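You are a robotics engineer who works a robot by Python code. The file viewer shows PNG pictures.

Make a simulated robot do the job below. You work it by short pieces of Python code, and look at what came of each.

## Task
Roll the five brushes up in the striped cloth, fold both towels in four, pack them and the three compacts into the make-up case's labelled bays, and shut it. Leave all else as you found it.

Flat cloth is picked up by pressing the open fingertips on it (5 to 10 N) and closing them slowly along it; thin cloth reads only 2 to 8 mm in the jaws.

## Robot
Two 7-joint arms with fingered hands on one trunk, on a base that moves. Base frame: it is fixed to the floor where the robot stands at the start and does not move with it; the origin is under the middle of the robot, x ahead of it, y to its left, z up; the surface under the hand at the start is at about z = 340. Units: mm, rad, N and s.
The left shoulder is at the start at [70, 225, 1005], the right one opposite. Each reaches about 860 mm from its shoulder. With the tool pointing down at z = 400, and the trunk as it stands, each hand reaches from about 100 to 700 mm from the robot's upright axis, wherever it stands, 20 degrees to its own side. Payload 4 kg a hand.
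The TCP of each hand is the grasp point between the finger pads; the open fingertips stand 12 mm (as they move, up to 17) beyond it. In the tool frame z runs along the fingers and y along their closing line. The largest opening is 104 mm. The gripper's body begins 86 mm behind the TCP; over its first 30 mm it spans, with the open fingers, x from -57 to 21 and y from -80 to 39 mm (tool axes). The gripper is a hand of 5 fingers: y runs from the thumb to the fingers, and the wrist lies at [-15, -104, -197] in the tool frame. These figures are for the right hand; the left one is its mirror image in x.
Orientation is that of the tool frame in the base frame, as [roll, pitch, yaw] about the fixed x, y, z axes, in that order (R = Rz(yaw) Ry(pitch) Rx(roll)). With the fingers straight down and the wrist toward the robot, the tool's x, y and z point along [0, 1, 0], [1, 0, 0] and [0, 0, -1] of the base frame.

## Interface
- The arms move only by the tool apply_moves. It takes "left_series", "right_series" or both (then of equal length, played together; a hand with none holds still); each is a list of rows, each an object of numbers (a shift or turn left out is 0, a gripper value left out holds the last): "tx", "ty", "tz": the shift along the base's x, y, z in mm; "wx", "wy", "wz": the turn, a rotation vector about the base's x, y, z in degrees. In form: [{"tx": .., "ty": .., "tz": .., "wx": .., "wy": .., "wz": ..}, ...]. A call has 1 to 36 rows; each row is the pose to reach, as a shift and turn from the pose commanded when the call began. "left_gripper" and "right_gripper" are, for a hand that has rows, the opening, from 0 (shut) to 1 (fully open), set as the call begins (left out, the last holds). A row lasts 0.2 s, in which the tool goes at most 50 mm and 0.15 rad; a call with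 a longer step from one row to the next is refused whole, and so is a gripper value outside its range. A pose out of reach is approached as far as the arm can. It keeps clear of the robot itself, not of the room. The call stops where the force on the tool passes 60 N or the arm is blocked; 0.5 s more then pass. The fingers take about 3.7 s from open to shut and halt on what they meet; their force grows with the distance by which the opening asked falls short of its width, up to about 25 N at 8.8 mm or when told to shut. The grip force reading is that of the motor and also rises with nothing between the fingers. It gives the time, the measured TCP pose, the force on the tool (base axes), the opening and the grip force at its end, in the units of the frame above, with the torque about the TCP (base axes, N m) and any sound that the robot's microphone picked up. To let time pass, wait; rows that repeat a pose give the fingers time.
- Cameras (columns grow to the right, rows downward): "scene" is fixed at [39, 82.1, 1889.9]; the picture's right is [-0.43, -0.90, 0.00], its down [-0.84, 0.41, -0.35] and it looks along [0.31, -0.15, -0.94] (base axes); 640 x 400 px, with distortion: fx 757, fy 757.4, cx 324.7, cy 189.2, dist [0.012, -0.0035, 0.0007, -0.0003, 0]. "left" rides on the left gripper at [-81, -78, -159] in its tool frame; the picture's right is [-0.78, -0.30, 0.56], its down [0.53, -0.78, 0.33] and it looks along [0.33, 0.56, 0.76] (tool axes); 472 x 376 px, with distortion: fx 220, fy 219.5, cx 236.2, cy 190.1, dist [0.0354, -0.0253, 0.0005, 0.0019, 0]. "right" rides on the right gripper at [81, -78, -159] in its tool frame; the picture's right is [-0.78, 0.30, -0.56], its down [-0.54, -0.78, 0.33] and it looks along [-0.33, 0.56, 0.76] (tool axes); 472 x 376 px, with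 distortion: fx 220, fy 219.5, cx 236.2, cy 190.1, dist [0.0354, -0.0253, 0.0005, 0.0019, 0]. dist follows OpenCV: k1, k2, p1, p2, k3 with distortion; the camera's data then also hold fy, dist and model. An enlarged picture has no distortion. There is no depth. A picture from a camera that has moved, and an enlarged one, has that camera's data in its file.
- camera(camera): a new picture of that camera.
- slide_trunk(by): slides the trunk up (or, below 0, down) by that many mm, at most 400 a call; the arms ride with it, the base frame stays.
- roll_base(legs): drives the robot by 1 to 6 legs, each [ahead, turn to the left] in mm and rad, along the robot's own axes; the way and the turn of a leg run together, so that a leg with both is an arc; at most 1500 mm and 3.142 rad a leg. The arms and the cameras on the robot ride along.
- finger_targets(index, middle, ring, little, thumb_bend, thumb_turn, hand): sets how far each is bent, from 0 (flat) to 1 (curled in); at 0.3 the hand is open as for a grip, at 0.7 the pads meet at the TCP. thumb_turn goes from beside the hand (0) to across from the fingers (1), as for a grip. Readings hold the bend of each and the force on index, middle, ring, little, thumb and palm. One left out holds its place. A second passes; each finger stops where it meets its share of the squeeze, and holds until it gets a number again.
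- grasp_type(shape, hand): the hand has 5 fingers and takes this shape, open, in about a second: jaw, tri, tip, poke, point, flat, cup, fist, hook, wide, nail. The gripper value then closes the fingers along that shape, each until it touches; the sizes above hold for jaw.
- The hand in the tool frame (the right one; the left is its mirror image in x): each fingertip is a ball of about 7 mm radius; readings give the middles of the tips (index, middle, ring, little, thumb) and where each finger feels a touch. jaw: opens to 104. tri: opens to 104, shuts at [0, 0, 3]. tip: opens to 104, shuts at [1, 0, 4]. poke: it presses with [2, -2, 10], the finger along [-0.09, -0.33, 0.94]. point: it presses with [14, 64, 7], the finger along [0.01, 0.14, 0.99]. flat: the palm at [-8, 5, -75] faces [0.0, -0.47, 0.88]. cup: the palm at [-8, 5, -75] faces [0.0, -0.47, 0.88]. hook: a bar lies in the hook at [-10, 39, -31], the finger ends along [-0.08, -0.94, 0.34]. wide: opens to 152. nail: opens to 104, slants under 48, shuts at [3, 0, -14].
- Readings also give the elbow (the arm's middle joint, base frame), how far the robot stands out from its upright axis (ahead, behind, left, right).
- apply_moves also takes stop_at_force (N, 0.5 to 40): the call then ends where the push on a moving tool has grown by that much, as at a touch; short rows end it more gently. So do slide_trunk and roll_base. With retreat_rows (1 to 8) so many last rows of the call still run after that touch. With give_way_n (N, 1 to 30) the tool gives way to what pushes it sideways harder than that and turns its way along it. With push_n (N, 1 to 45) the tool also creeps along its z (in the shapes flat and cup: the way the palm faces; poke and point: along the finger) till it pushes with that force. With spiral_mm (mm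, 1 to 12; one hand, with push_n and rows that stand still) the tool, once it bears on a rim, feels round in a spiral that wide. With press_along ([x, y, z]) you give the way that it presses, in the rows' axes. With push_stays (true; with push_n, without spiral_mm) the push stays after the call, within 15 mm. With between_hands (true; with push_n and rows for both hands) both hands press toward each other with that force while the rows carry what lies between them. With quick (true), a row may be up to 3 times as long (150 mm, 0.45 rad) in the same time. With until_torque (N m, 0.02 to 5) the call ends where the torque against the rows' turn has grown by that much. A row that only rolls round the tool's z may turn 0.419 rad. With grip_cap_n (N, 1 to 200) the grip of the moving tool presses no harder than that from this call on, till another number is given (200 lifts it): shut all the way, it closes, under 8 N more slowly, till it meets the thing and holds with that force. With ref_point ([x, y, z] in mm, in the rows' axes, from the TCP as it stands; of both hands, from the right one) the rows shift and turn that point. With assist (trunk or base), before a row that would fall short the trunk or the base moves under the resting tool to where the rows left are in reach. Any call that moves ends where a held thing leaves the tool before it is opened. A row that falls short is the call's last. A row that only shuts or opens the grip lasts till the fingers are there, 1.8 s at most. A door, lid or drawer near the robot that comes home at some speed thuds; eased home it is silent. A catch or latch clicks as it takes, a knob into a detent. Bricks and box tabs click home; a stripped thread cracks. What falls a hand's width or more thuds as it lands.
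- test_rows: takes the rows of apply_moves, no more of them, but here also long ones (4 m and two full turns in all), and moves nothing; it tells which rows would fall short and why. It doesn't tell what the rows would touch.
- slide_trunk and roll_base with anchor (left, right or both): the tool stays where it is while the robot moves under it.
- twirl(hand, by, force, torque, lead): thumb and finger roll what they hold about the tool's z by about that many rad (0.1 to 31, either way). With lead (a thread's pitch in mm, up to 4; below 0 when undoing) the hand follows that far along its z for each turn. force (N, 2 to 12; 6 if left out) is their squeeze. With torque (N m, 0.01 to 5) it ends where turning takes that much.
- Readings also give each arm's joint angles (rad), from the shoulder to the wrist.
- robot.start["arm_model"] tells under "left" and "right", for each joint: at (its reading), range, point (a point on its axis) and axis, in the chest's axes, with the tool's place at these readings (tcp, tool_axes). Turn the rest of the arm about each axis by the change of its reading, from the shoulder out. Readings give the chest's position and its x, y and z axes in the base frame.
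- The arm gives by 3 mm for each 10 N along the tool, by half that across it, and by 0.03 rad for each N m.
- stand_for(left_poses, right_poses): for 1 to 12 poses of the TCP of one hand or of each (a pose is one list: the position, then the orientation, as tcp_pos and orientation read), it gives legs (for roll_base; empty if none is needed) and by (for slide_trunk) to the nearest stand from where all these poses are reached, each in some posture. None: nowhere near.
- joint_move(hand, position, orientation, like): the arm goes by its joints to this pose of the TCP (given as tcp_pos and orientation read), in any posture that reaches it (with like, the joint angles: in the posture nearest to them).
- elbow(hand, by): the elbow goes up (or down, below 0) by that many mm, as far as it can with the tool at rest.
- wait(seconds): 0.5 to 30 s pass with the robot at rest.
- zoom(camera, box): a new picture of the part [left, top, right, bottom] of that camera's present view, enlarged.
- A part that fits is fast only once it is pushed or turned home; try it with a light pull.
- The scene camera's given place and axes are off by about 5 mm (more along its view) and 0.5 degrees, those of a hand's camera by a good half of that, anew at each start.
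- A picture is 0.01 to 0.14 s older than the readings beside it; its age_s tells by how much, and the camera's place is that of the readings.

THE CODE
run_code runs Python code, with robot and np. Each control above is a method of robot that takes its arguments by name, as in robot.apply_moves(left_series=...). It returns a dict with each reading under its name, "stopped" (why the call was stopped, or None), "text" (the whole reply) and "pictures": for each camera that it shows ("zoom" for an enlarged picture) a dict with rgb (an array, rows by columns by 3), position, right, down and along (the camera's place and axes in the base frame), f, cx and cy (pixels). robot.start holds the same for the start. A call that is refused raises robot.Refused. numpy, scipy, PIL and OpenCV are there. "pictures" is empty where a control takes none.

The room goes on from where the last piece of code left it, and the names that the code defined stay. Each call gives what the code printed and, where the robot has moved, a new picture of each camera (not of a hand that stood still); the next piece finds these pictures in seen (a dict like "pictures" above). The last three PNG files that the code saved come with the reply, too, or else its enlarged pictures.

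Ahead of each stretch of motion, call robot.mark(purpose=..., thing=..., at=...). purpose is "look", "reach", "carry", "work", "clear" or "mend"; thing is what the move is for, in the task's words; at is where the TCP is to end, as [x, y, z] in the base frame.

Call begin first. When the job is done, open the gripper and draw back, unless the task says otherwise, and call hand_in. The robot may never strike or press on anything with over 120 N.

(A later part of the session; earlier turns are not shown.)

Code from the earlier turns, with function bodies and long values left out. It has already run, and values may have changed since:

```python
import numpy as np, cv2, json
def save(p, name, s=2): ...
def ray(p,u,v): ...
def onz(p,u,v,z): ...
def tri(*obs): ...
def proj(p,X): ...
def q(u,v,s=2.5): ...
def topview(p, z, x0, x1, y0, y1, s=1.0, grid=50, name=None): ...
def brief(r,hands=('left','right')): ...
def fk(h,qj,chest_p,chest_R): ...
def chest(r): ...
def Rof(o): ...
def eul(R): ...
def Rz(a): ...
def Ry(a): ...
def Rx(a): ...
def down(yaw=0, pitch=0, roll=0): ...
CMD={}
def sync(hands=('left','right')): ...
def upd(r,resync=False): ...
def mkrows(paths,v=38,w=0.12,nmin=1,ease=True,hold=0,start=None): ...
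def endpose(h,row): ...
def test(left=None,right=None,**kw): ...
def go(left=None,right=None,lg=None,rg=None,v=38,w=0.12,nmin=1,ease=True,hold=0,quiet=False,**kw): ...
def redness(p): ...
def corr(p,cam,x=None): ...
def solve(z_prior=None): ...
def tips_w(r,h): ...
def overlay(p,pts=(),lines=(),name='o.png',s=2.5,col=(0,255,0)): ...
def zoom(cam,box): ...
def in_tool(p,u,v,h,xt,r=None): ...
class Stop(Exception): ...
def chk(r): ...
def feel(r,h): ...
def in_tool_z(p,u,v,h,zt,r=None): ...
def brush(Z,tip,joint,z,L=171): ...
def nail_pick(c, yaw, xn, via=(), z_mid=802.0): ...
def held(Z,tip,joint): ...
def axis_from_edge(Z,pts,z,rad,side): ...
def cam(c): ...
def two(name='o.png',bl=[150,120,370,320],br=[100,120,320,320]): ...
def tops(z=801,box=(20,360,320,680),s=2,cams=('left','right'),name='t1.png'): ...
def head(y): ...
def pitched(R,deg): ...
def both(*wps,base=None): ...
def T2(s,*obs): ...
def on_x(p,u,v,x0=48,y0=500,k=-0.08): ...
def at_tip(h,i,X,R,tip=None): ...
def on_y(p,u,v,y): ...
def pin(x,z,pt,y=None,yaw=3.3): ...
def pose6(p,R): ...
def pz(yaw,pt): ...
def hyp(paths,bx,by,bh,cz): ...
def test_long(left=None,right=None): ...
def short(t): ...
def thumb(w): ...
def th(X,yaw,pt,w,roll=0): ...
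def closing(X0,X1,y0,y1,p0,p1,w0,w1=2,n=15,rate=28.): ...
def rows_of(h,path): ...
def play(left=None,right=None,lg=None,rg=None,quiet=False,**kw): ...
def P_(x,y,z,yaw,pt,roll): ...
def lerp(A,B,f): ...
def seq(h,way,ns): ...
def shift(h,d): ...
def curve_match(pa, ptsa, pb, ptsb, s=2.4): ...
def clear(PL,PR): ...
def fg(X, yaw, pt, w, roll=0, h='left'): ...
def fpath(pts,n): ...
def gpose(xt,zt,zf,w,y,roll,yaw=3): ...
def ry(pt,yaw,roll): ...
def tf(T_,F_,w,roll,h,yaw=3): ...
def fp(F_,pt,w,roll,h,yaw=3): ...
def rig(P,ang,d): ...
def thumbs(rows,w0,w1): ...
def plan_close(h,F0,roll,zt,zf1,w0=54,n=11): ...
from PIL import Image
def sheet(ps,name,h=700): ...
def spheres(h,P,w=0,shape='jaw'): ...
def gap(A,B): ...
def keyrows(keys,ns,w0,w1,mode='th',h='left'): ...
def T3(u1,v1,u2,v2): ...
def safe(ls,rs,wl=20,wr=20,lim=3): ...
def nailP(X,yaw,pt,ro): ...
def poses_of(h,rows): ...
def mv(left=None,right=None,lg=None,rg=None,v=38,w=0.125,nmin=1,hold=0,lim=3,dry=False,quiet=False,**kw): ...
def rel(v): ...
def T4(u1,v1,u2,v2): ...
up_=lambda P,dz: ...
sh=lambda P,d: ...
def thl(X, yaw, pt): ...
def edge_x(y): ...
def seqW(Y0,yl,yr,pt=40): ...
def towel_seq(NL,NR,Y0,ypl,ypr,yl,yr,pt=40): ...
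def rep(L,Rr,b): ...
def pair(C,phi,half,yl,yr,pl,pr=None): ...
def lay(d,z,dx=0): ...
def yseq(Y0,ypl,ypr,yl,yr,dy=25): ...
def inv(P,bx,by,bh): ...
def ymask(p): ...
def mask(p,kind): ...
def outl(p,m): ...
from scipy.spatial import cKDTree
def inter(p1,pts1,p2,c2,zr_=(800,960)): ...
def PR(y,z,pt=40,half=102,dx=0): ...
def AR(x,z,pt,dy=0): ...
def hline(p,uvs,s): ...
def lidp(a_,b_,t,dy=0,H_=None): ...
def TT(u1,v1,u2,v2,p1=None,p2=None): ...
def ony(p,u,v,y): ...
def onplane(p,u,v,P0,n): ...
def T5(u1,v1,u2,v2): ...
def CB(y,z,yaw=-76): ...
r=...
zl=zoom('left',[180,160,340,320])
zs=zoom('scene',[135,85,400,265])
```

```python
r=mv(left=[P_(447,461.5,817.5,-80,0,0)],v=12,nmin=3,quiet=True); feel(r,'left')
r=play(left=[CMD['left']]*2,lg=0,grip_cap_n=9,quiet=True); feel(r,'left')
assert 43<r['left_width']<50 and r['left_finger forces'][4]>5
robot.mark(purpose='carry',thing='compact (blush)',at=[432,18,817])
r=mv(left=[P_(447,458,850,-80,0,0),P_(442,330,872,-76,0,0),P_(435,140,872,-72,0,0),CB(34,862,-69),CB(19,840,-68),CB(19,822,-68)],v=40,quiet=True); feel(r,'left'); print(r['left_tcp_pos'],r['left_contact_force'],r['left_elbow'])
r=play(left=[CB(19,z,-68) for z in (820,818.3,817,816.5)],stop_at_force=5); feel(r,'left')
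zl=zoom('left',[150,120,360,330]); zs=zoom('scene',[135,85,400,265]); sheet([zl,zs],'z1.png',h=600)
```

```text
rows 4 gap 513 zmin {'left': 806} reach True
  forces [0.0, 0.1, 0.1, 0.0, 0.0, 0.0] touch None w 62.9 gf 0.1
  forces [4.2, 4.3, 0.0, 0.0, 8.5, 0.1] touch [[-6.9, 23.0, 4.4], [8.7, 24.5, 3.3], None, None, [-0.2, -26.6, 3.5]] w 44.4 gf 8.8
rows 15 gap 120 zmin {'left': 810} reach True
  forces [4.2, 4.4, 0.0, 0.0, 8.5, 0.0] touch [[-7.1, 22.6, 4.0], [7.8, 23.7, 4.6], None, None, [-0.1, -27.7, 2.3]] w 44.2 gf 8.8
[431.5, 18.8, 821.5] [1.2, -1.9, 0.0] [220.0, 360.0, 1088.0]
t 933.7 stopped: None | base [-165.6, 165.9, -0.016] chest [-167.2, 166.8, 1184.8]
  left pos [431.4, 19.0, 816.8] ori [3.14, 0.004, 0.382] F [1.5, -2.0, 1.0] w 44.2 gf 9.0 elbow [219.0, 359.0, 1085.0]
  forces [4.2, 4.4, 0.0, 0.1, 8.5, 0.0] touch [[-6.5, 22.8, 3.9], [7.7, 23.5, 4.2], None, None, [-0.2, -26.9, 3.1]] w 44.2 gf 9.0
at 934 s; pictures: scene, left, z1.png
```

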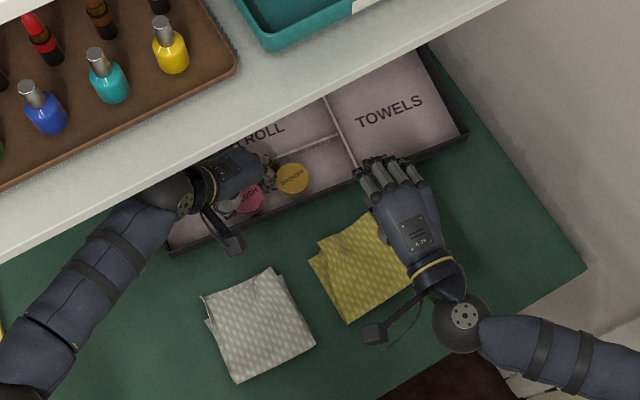

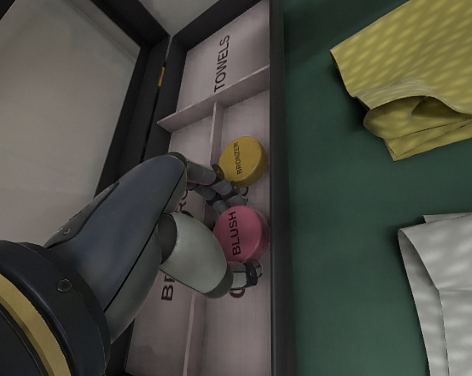

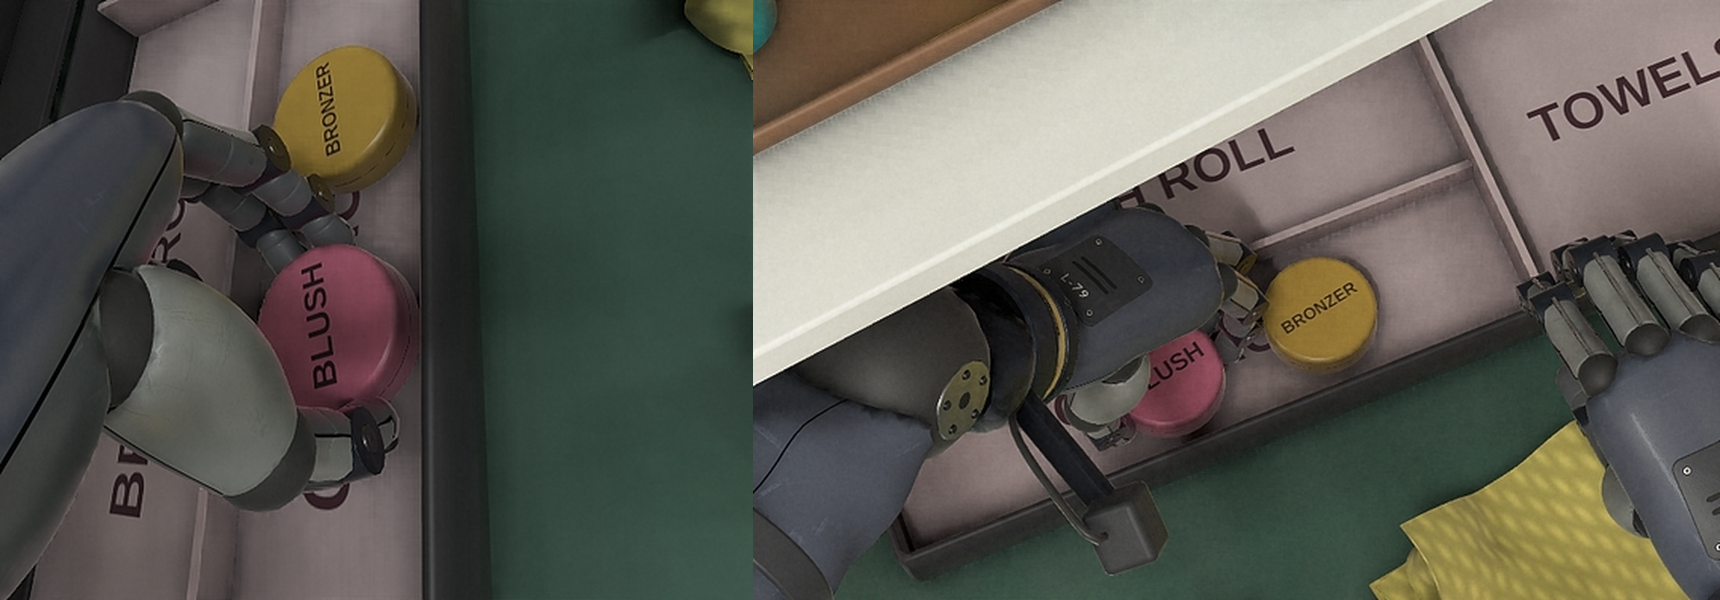

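```python
robot.mark(purpose='clear',thing='compact (blush)',at=[432,20,862])
r=play(left=[CB(19,817,-68)]*3,lg=58/104,quiet=True); feel(r,'left')
robot.mark(purpose='reach',thing='compact (powder)',at=[510,458,817.5])
r=mv(left=[CB(19.5,846,-68),CB(60,872,-68),P_(460,270,875,-70,0,0),P_(503,435,862,-72,0,0),P_(509,457,842,-72,0,0)],lg=63/104,v=42)
zl=zoom('left',[180,160,340,320]); zs=zoom('scene',[135,85,400,265]); sheet([zl,zs],'z1.png',h=600)
Image.fromarray(np.hstack([topview(zl,z,465,555,405,505,6,grid=10) for z in (805,820)])).save('t1.png')
print(tips_w(r,'left').round(1))
```

```text
forces [0.0, 0.0, 0.0, 0.1, 0.1, 0.1] touch None w 57.2 gf 0.0
rows 14 gap 120 zmin {'left': 828} reach True
t 938.6 stopped: None | base [-165.6, 165.9, -0.016] chest [-166.9, 166.9, 1184.3]
  left pos [508.7, 457.3, 841.3] ori [-3.14, 0.004, 0.312] F [1.1, -2.0, 0.3] w 62.9 gf 0.0 elbow [187.0, 541.0, 1098.0]
[[512.  417.5 837.6]
 [529.4 423.7 837.3]
 [530.9 471.6 896.9]
 [541.9 476.4 903.8]
 [497.1 496.3 838.8]]
at 939 s; pictures: scene, left, z1.png, t1.png
```

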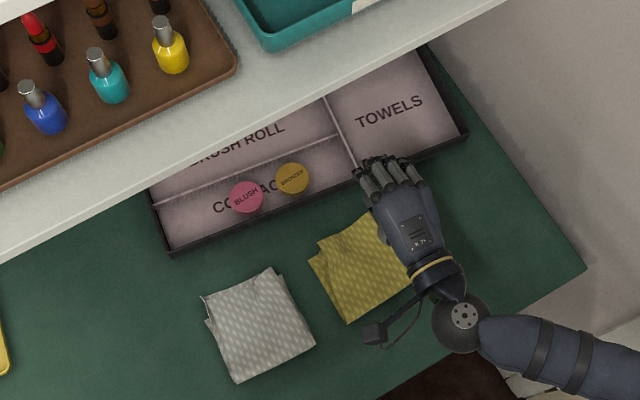

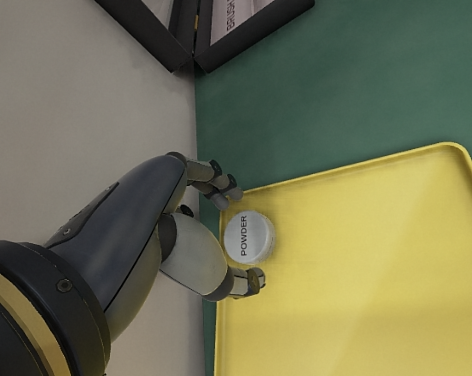

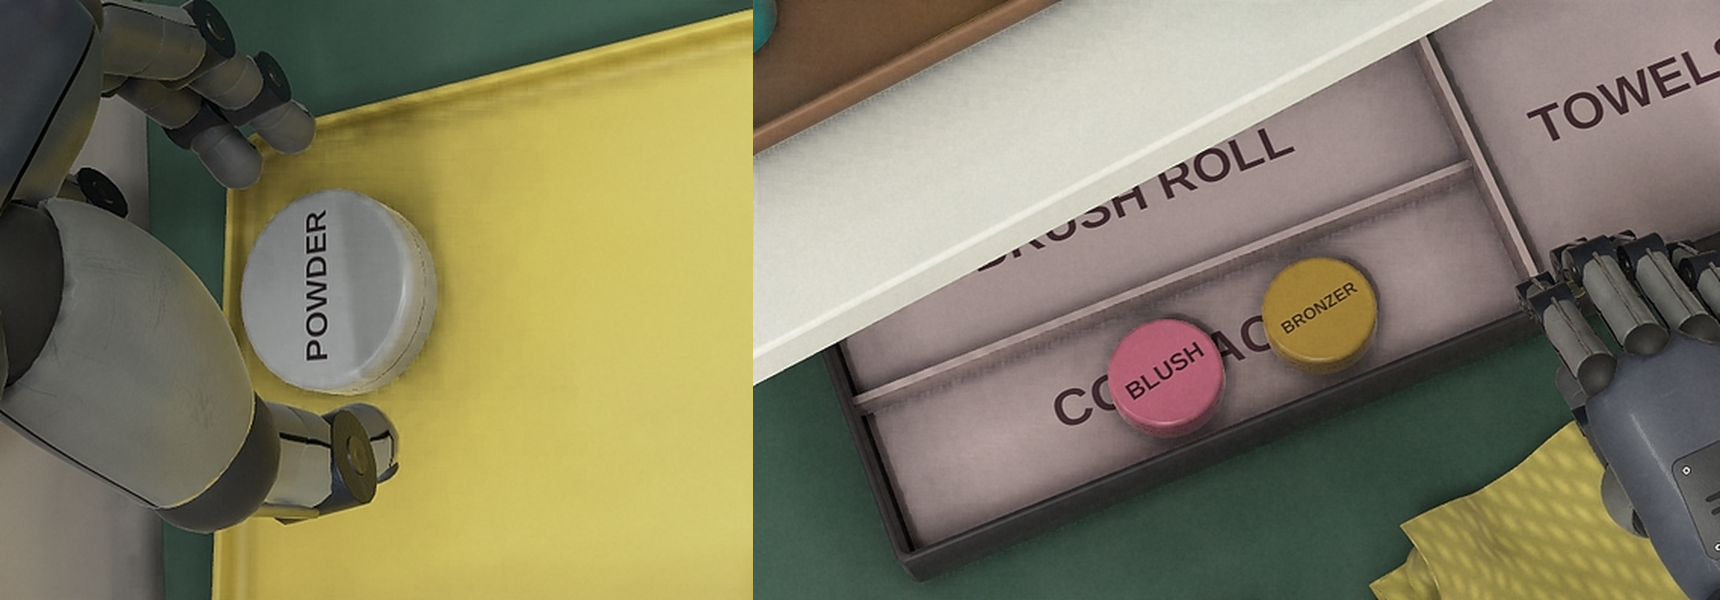

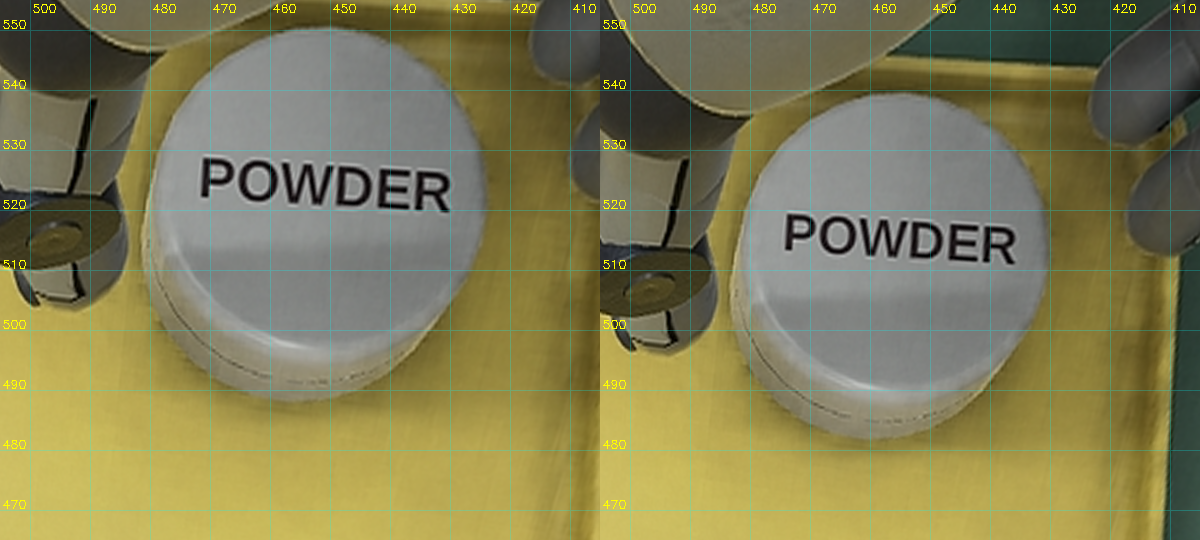

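```python
r=mv(left=[P_(513,457.7,828,-72,0,0),P_(513,457.7,817.5,-72,0,0)],v=12,nmin=3,quiet=True); feel(r,'left')
r=play(left=[CMD['left']]*2,lg=0,grip_cap_n=9,quiet=True); feel(r,'left')
assert 43<r['left_width']<50 and r['left_finger forces'][4]>5
robot.mark(purpose='carry',thing='compact (powder)',at=[435,93,817])
r=mv(left=[P_(511,455,850,-72,0,0),P_(470,330,872,-70,0,0),P_(442,180,874,-68,0,0),CB(103,864,-68),CB(92,842,-68),CB(92,822,-68)],v=40,quiet=True); feel(r,'left'); print(r['left_tcp_pos'],r['left_contact_force'],r['left_elbow'])
r=play(left=[CB(92,z,-68) for z in (820,818.3,817,816.3)],stop_at_force=5); feel(r,'left')
zl=zoom('left',[150,120,360,330]); zs=zoom('scene',[135,85,400,265]); sheet([zl,zs],'z1.png',h=600)
```

```text
rows 4 gap 540 zmin {'left': 806} reach True
  forces [0.1, 0.0, 0.1, 0.1, 0.0, 0.0] touch None w 62.9 gf 0.1
  forces [3.9, 4.7, 0.1, 0.0, 8.5, 0.1] touch [[-6.9, 24.2, 4.2], [8.4, 24.3, 4.3], None, None, [-0.4, -25.5, 3.1]] w 45.5 gf 9.9
rows 13 gap 185 zmin {'left': 810} reach True
  forces [3.9, 4.6, 0.0, 0.0, 8.6, 0.0] touch [[-7.8, 23.9, 3.9], [7.7, 25.4, 3.8], None, None, [-0.3, -25.5, 3.1]] w 45.1 gf 8.8
[434.6, 91.7, 821.9] [0.0, -2.1, -0.1] [219.0, 429.0, 1088.0]
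t 945.7 stopped: None | base [-165.6, 165.9, -0.016] chest [-167.1, 166.8, 1184.7]
  left pos [434.3, 91.6, 816.7] ori [-3.14, 0.0, 0.379] F [0.3, -2.2, -0.1] w 45.1 gf 9.4 elbow [218.0, 428.0, 1084.0]
  forces [3.9, 4.6, 0.1, 0.0, 8.7, 0.0] touch [[-8.7, 24.6, 3.8], [8.3, 25.0, 3.9], None, None, [-0.2, -25.7, 3.5]] w 45.1 gf 9.4
at 946 s; pictures: scene, left, z1.png
```

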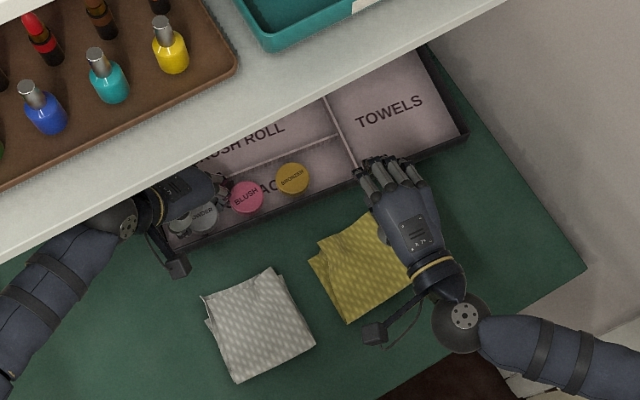

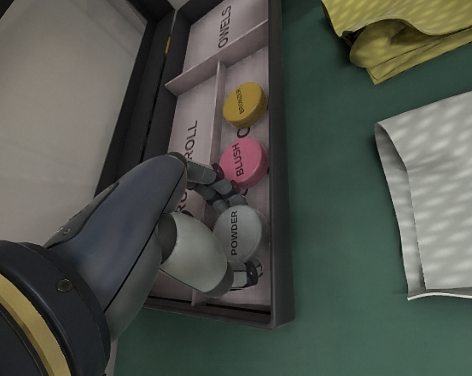

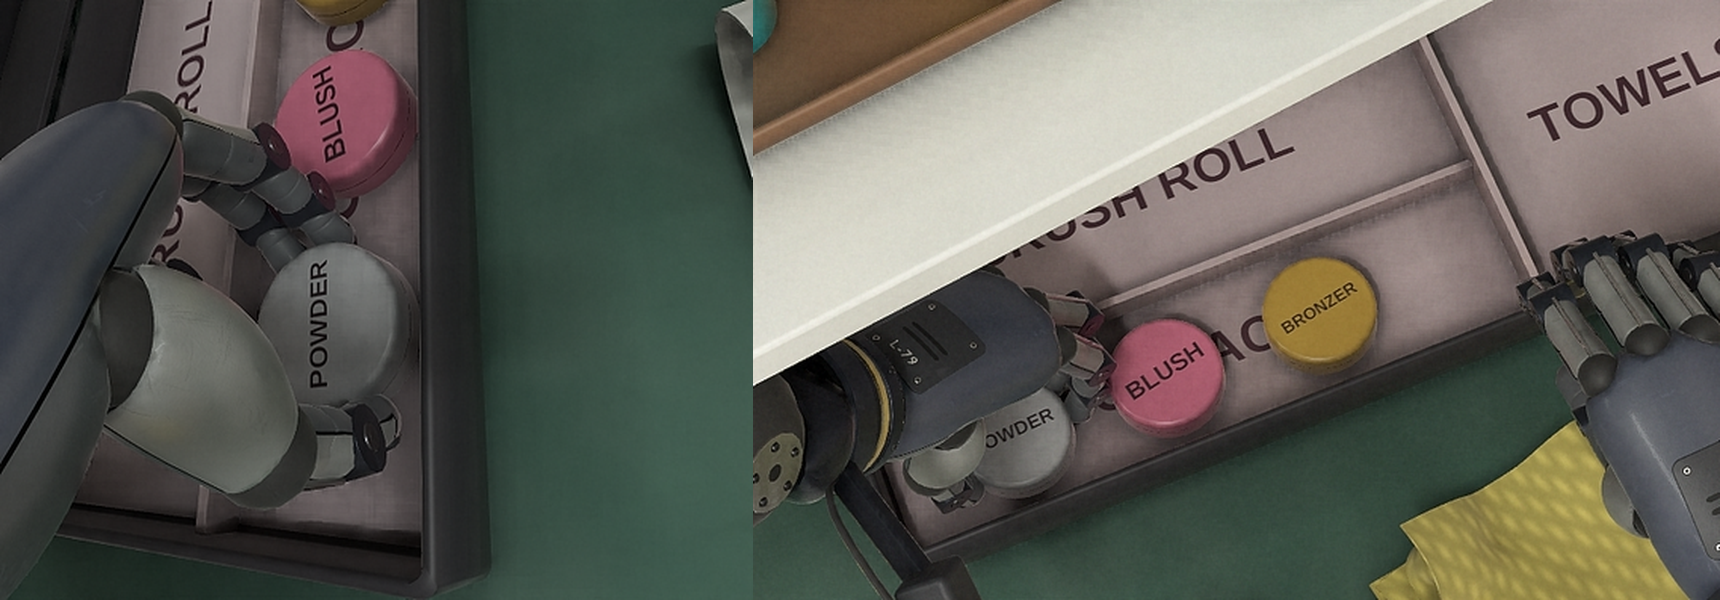

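```python
robot.mark(purpose='clear',thing='compact (powder)',at=[434,92,866])
r=play(left=[CB(92,816.5,-68)]*3+[CB(92,826,-68),CB(92,846,-68),CB(94,866,-68)],lg=57/104,quiet=True); feel(r,'left')
for yw,pt in ((45,30),(60,30),(60,38),(75,35)):
    L=[P_(260,450,930,-60,15,0),P_(190,680,880,-yw,pt,0),P_(205,622,828,-yw,pt,0),P_(205,622,930,-yw,pt,0),P_(370,360,935,-yw,pt,0),P_(528,103,925,-yw,pt,0),P_(528,103,838,-yw,pt,0)]
    R_=[P_(250,150,930,20,40,0),P_(170,370,880,yw,pt,0),P_(195,420,828,yw,pt,0),P_(195,420,930,yw,pt,0),P_(360,158,935,yw,pt,0),P_(518,-99,925,yw,pt,0),P_(518,-99,838,yw,pt,0)]
    print(yw,pt,test_long(left=L,right=R_)[:400])
zs=zoom('scene',[135,85,400,265]); save(zs,'z1.png',1.5)
```

```text
forces [0.0, 0.0, 0.1, 0.0, 0.0, 0.0] touch None w 56.1 gf 0.0
45 30 every row is in reach
60 30 every row is in reach
60 38 every row is in reach
75 35 right hand would fall short: row 6, 7 (row 6: the arm is stretched; short by 6.0 mm and 0.0 rad; the last pose is in reach with the trunk moved by -150.0 mm; with assist the robot looks for a place from which the rows are in reach)
at 948 s; pictures: scene, left, z1.png
```

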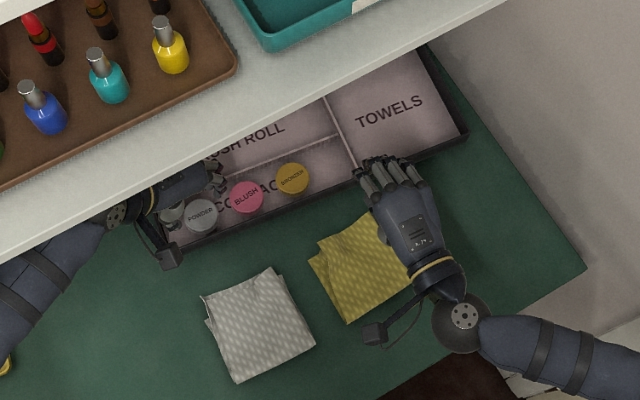

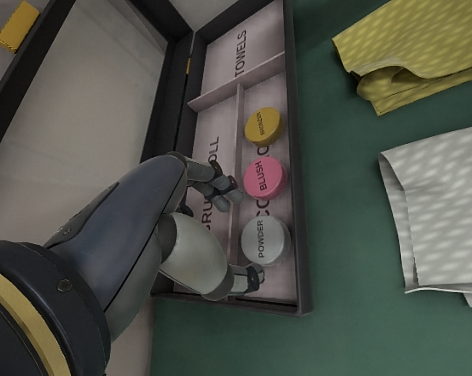

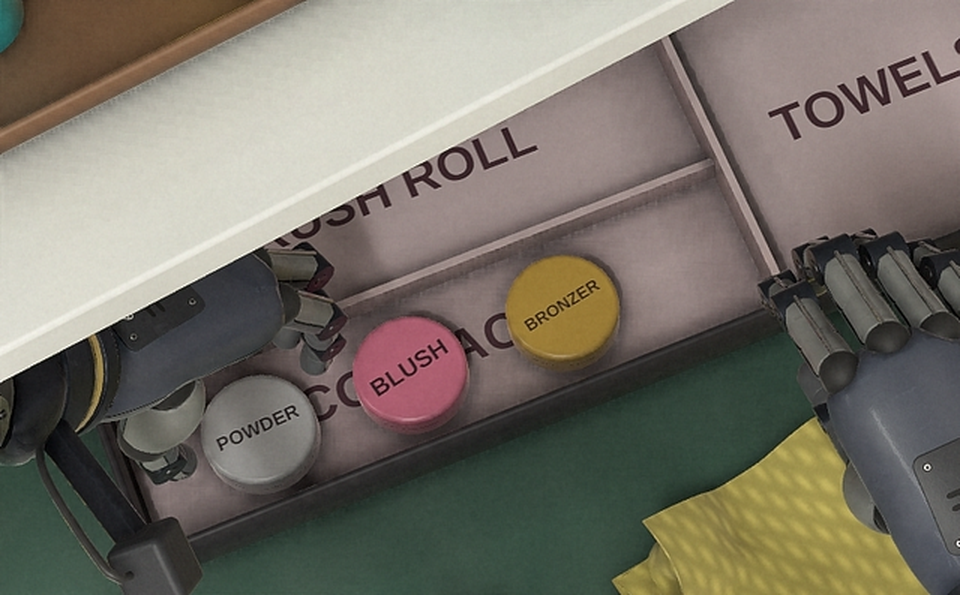

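```python
r=robot.grasp_type(shape='tri',hand='right'); upd(r)
robot.mark(purpose='reach',thing='brush roll',at=[240,335,860])
L=[P_(400,220,900,-66,8,0),P_(290,500,915,-62,22,0),P_(222,668,880,-62,32,0)]
R_=[P_(322,-50,945,15,48,0),P_(275,200,915,55,42,0),P_(245,335,866,72,38,0)]
r=mv(left=L,right=R_,lg=26/104,rg=26/104,v=40)
a=cam('left'); c=cam('right'); s=sheet([a,c],'z1.png')[0][0]
```

```text
rows 18 gap 184 zmin {'left': 860, 'right': 844} reach True
t 954.4 stopped: None | base [-165.6, 165.9, -0.016] chest [-167.0, 167.2, 1184.9]
  left pos [222.4, 668.3, 879.7] ori [2.583, 0.0, 0.485] F [0.3, -3.6, -0.9] w 26.6 gf 0.1 elbow [-114.0, 677.0, 1020.0]
  right pos [245.3, 335.6, 865.5] ori [2.48, -0.001, 2.827] F [-0.8, -2.3, 1.4] w 25.5 gf 0.1 elbow [148.0, -168.0, 995.0]
at 954 s; pictures: scene, right, left, z1.png
```

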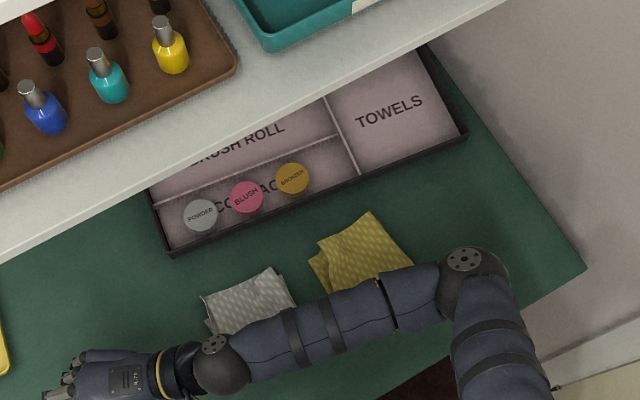

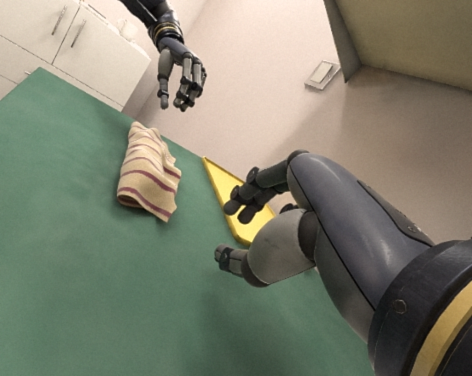

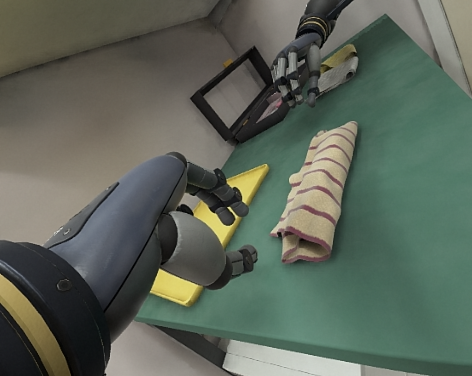

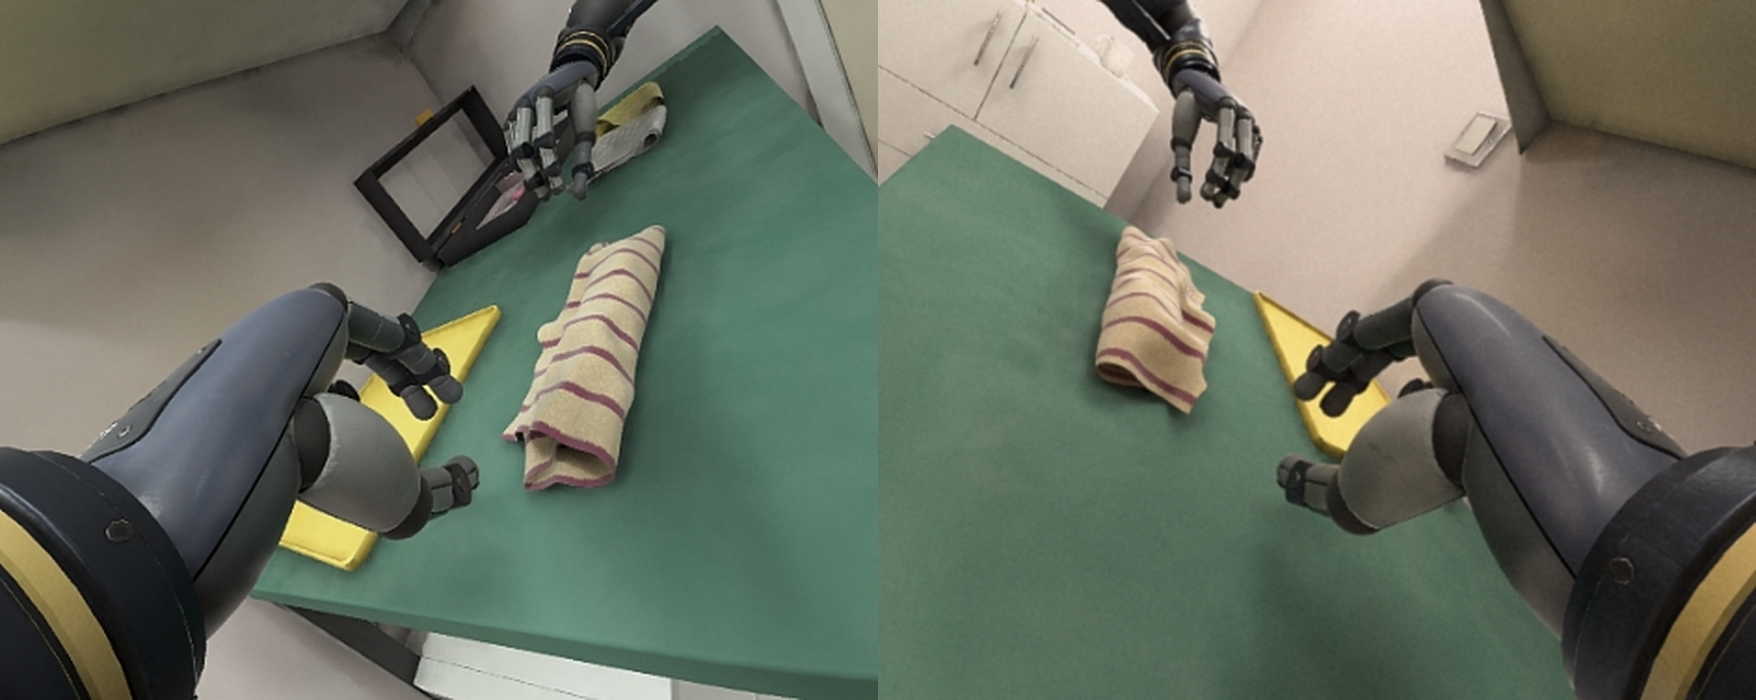

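```python
zl=zoom('left',[262,205,350,275]); zr=zoom('right',[105,165,190,232]); sheet([zl,zr],'z1.png',h=700)
zl1=zl; zr1=zr
Image.fromarray(np.hstack([topview(p,815,130,290,370,680,3,grid=20) for p in (a,c)])).save('t1.png')
```

```text
at 954 s; pictures: z1.png, t1.png
```

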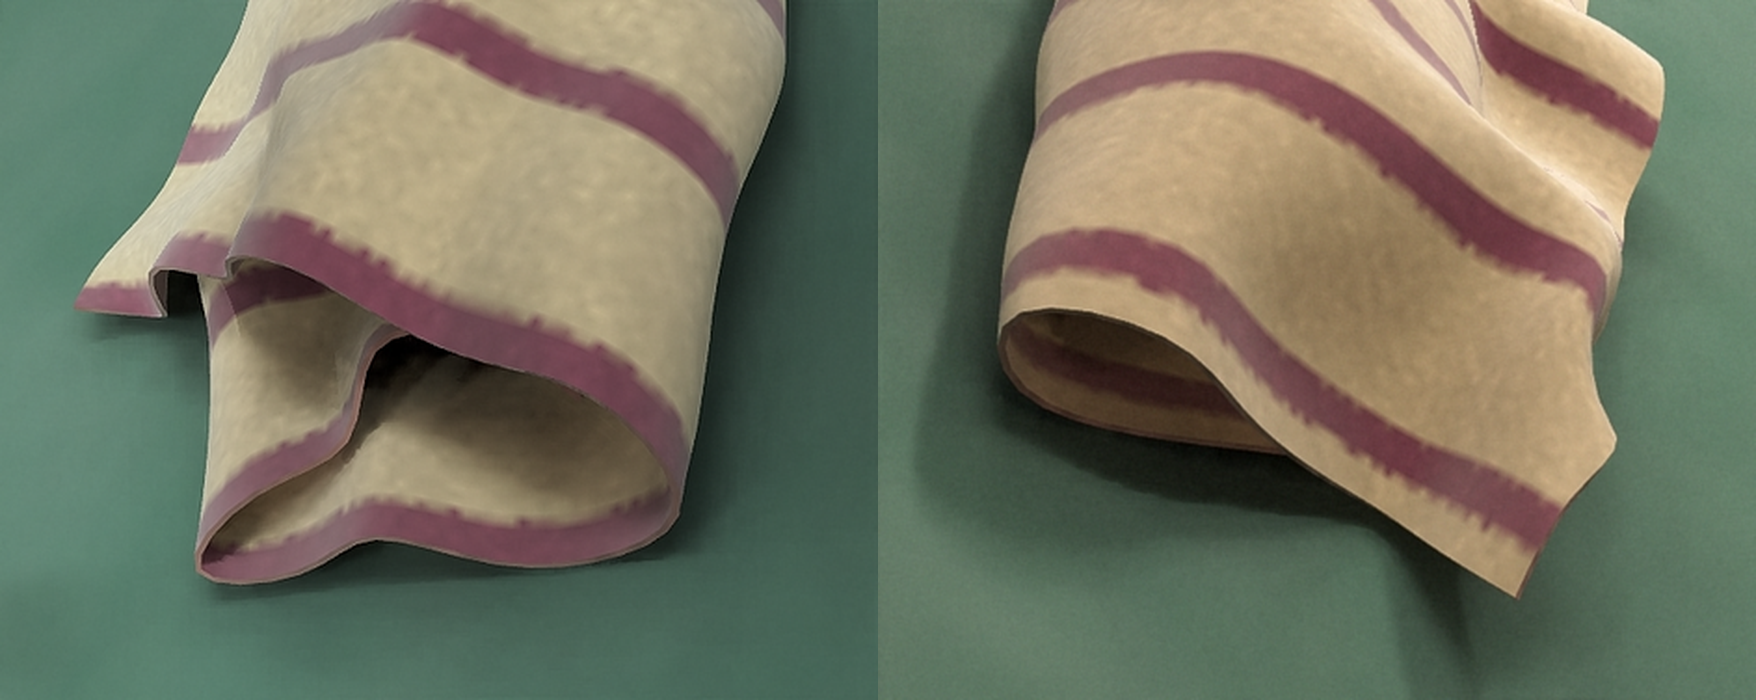

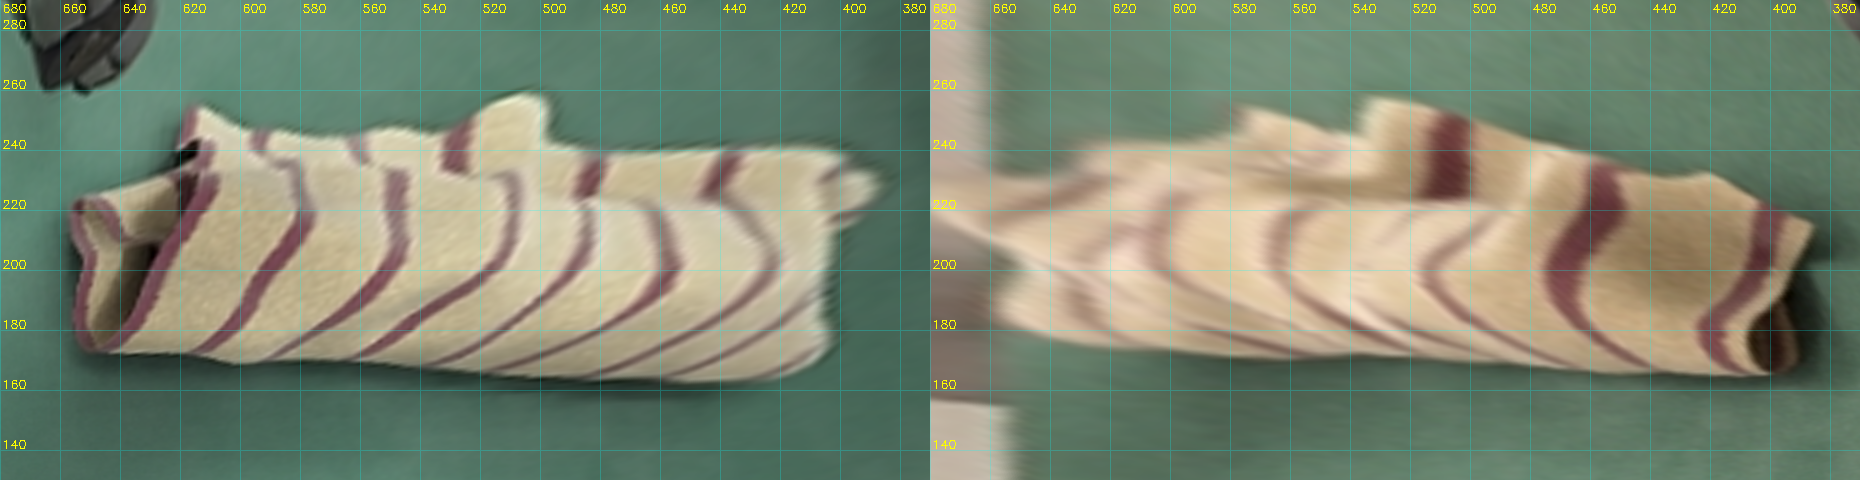

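```python
robot.mark(purpose='reach',thing='brush roll',at=[215,362,842])
L=[P_(216,676,846,-72,42,0)]; R_=[P_(218,360,842,84,46,0)]
r=mv(left=L,right=R_,v=25)
a=cam('left'); c=cam('right'); s=sheet([a,c],'z1.png')[0][0]
def zat(camname,X,half):
    p=cam(camname); u,v=proj(p,X)[0]; H_,W_=p['rgb'].shape[:2]
    return zoom(camname,[max(0,u-half*1.25),max(0,v-half),min(W_,u+half*1.25),min(H_,v+half)])
zl=zat('left',(205,638,812),38); zr=zat('right',(195,410,812),36); sheet([zl,zr],'z2.png',h=700)
zl2_,zr2_=zl,zr
```

```text
rows 4 gap 265 zmin {'left': 823, 'right': 818} reach True
t 955.8 stopped: None | base [-165.6, 165.9, -0.016] chest [-167.4, 167.0, 1184.9]
  left pos [215.3, 675.8, 845.4] ori [2.41, 0.0, 0.312] F [0.0, -3.8, 0.1] w 26.6 gf 0.0 elbow [-42.0, 664.0, 1006.0]
  right pos [217.5, 360.2, 842.0] ori [2.339, 0.0, 3.037] F [-1.1, -0.2, 1.2] w 25.5 gf 0.0 elbow [140.0, -149.0, 976.0]
at 956 s; pictures: scene, right, left, z1.png, z2.png
```

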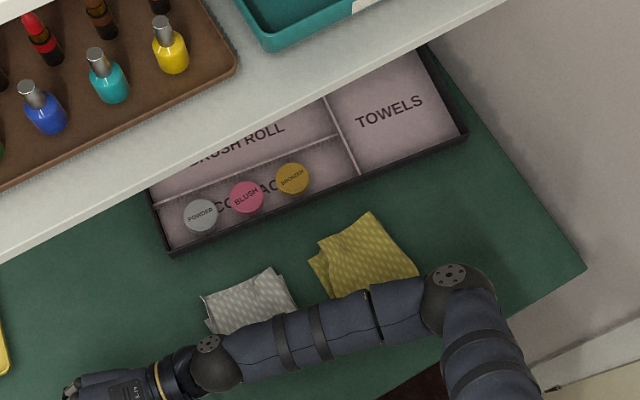

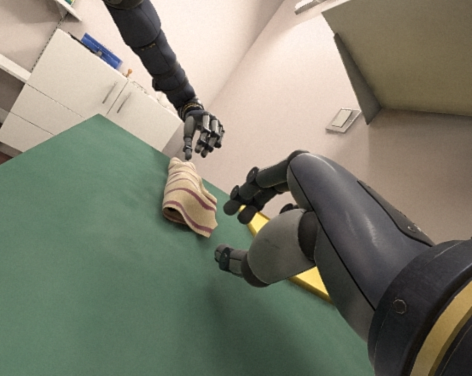

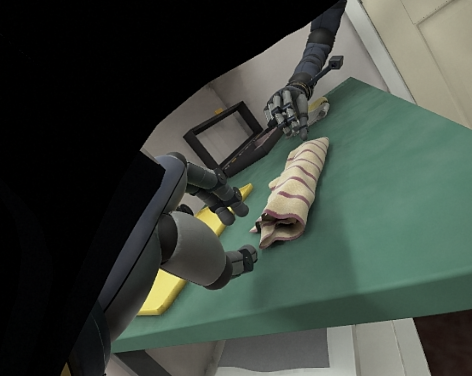

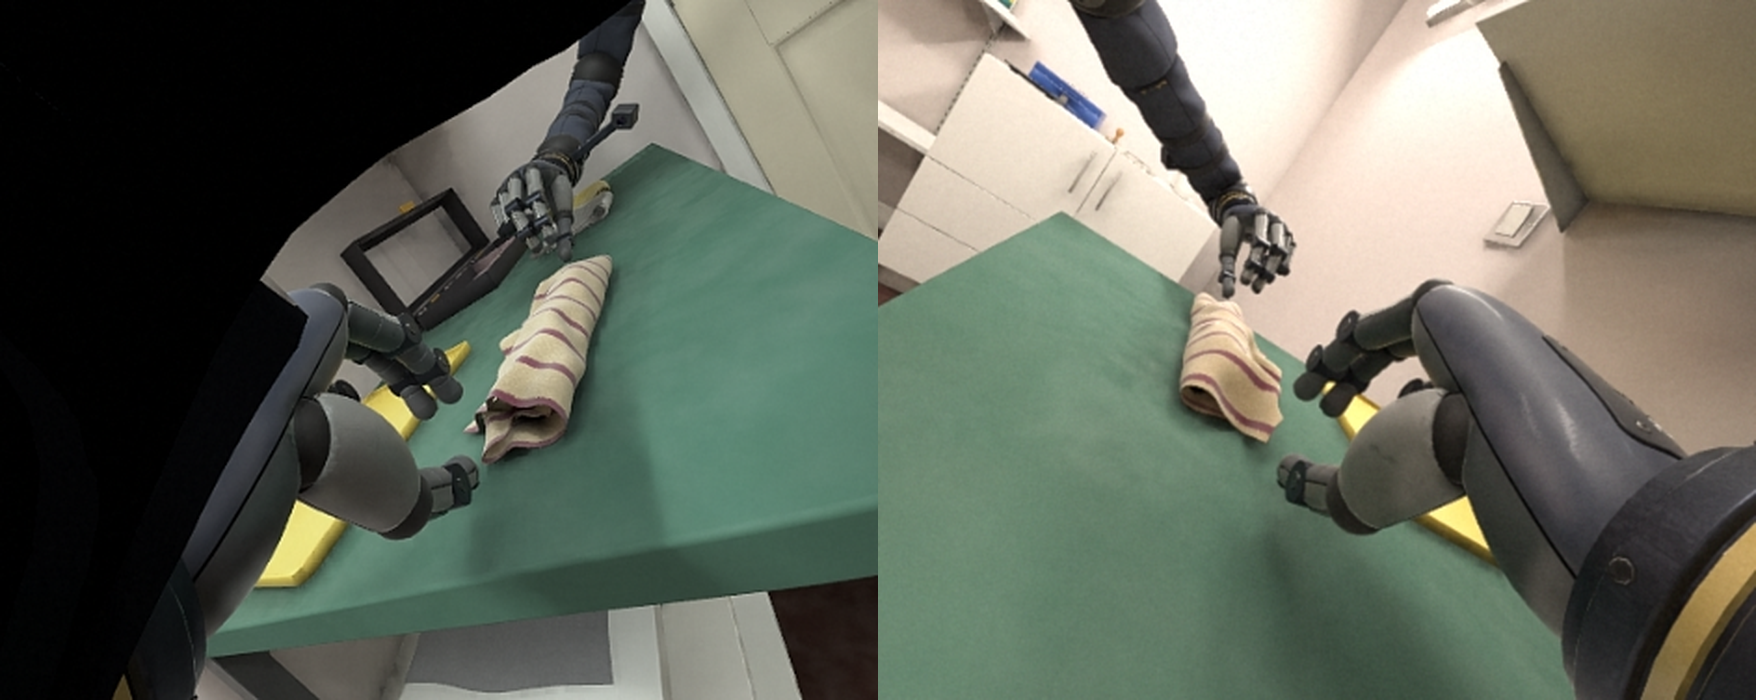

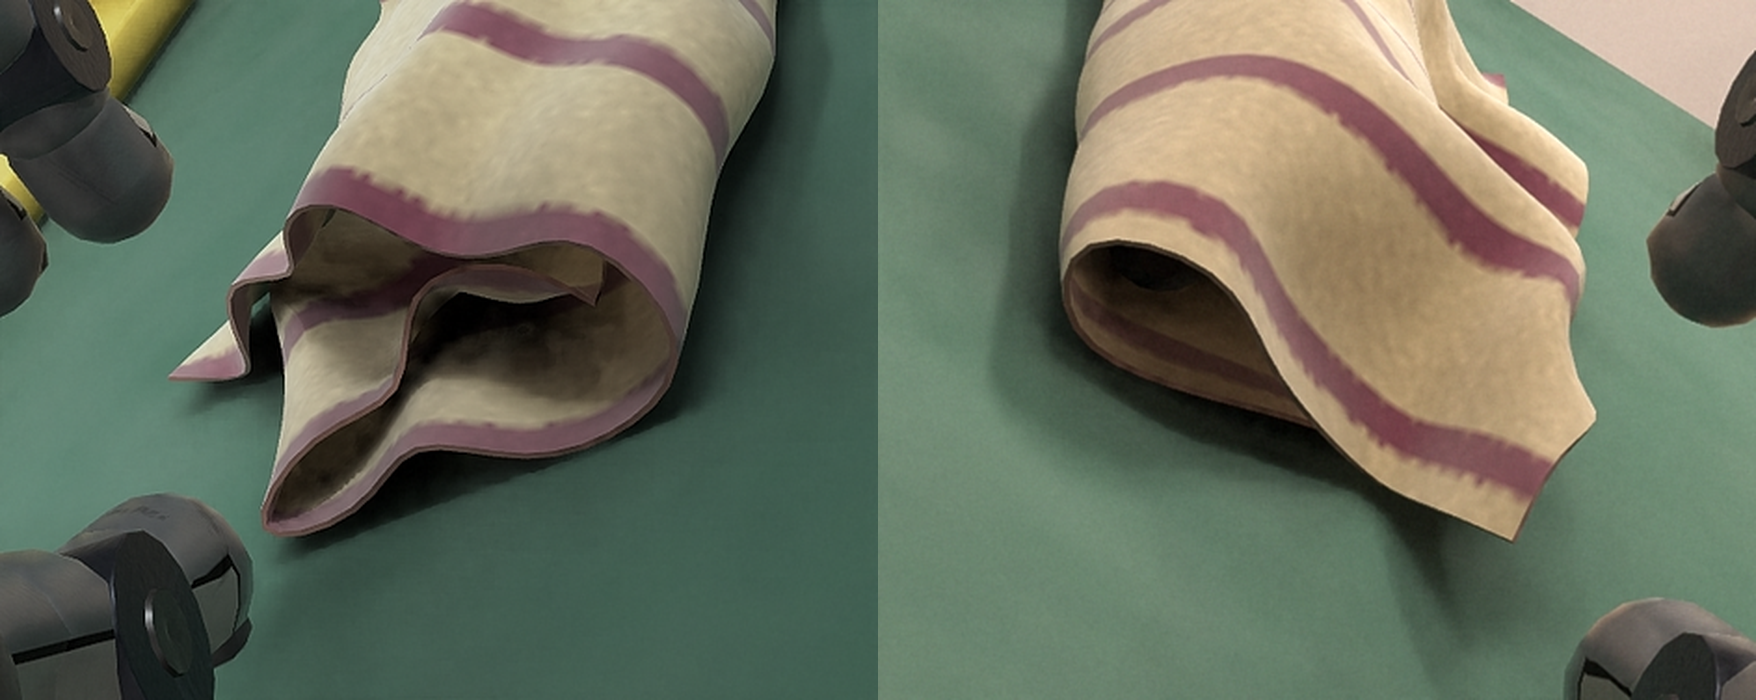

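```python
S=1.8617
def curve3(p1,c1,p2,c2,off=0,zr_=(795,850)):
    c2=np.array([q(u-off,v,S) for u,v in c2]); t=np.r_[0,np.cumsum(np.linalg.norm(np.diff(c2,axis=0),axis=1))]
    tt=np.linspace(0,t[-1],600); c2=np.c_[np.interp(tt,t,c2[:,0]),np.interp(tt,t,c2[:,1])]; tr=cKDTree(c2)
    for u,v in c1:
        o,d=ray(p1,*q(u-off,v,S)); z=np.arange(*zr_,0.1); X=o+np.outer((z-o[2])/d[2],d); dist,_=tr.query(proj(p2,X))
        idx=[i for i in range(1,len(z)-1) if dist[i]<2 and dist[i]<=dist[i-1] and dist[i]<dist[i+1]]
        print('   ',(u,v),[X[i].round(1).tolist() for i in idx][:3])
print('L pts',[TT(u1,v1,u2+878,v2,zl1,zl2_) for u1,v1,u2,v2 in ((75,308,168,378),(198,570,266,520),(240,257,310,207),(378,540,415,450),(350,440,398,392))])
print('L outer top'); curve3(zl2_,[(310,207),(380,228),(450,252),(550,241),(620,262),(668,320)],zl1,[(228,270),(240,257),(300,275),(400,328),(500,362),(590,395),(650,440),(680,490),(675,522)])
print('L bottom'); curve3(zl2_,[(660,400),(600,445),(520,458),(415,450),(330,520)],zl1,[(680,490),(675,522),(620,555),(520,568),(440,552),(378,540),(320,565),(240,584),(198,570)])
print('L inner'); curve3(zl2_,[(300,462),(398,392),(412,320),(425,290)],zl1,[(198,560),(230,520),(290,478),(350,440),(362,385),(378,345),(405,333)])
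for z in (815,820,825,830): print('inner corner if z',z,onz(zl2_,*q(597,303,S),z).round(1),'inner crest',onz(zl2_,*q(490,266,S),z).round(1),'inner hang',onz(zl2_,*q(520,303,S),z).round(1))
print('R pts',[TT(u1-878,v1,u2,v2,zr1,zr2_) for u1,v1,u2,v2 in ((1520,598,1513,540),(1615,440,1596,418),(1535,552,1535,500))])
ro1=[(1000,350),(1008,322),(1040,310),(1075,308),(1150,328),(1200,365),(1250,415),(1290,455),(1400,525),(1520,598)]
print('R outer'); curve3(zr2_,[(1075,258),(1125,241),(1190,252),(1240,285),(1275,350),(1320,425),(1400,492)],zr1,ro1,878)
print('R bottom'); curve3(zr2_,[(1075,325),(1110,360),(1170,388),(1240,410),(1305,425)],zr1,[(1000,350),(1012,385),(1050,412),(1130,438),(1220,450),(1280,455)],878)
im=np.asarray(zr2_['rgb']).astype(float); Image.fromarray((255*(im/255)**0.45).astype('uint8')).resize((1180,940),Image.LANCZOS).save('z1.png')
im=np.asarray(zl2_['rgb']).astype(float); Image.fromarray((255*(im/255)**0.45).astype('uint8')).resize((1180,940),Image.LANCZOS).save('z2.png')
```

```text
L pts [(array([263.6, 610.4, 806.3]), [0.3, 0.3]), (array([230.9, 649.4, 805.9]), [0.0, 0.0]), (array([215.5, 627.4, 829.5]), [0.9, 0.9]), (array([208.9, 647.2, 807. ]), [0.4, 0.4]), (array([215.6, 634.4, 806.7]), [0.3, 0.3])]
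L outer top
    (310, 207) [[213.3, 629.1, 830.1]]
    (380, 228) [[206.8, 630.0, 824.7]]
    (450, 252) [[200.1, 631.9, 819.6]]
    (550, 241) [[184.7, 639.2, 820.4]]
    (620, 262) [[178.2, 641.7, 816.7]]
    (668, 320) [[178.2, 641.1, 808.2], [173.1, 650.1, 813.8]]
L bottom
    (660, 400) [[182.9, 644.1, 801.5]]
    (600, 445) [[191.8, 644.6, 798.8]]
    (520, 458) [[199.9, 645.9, 801.2]]
    (415, 450) [[208.9, 647.9, 807.5]]
    (330, 520) [[224.5, 648.2, 802.5]]
L inner
    (300, 462) [[225.5, 644.5, 808.6]]
    (398, 392) [[215.4, 635.2, 807.2]]
    (412, 320) [[210.1, 631.5, 813.2]]
    (425, 290) [[208.4, 628.3, 814.4]]
inner corner if z 815 [181.4 644.8 815. ] inner crest [198.5 629.7 815. ] inner hang [192.1 639.5 815. ]
inner corner if z 820 [176.5 653.1 820. ] inner crest [192.6 638.8 820. ] inner hang [186.5 648.1 820. ]
inner corner if z 825 [171.5 661.5 825. ] inner crest [186.8 648.  825. ] inner hang [181.  656.8 825. ]
inner corner if z 830 [166.5 669.9 830. ] inner crest [180.9 657.1 830. ] inner hang [175.5 665.4 830. ]
R pts [(array([218.4, 390.7, 811.5]), [0.5, 0.5]), (array([227.4, 411.1, 820.3]), [0.1, 0.1]), (array([218.3, 393. , 815.6]), [0.1, 0.1])]
R outer
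    (1075, 258) []
    (1125, 241) [[170.2, 406.3, 814.3]]
    (1190, 252) [[175.5, 403.5, 817.6]]
    (1240, 285) [[181.1, 401.2, 817.9]]
    (1275, 350) [[189.7, 405.7, 811.7]]
    (1320, 425) [[200.5, 410.1, 804.7]]
    (1400, 492) [[212.0, 408.0, 802.9]]
R bottom
    (1075, 325) [[172.1, 410.5, 802.0]]
    (1110, 360) [[177.6, 411.3, 799.9]]
    (1170, 388) [[184.6, 411.2, 800.2]]
    (1240, 410) [[193.4, 414.1, 800.3]]
    (1305, 425) []
at 956 s; pictures: z1.png, z2.png
```

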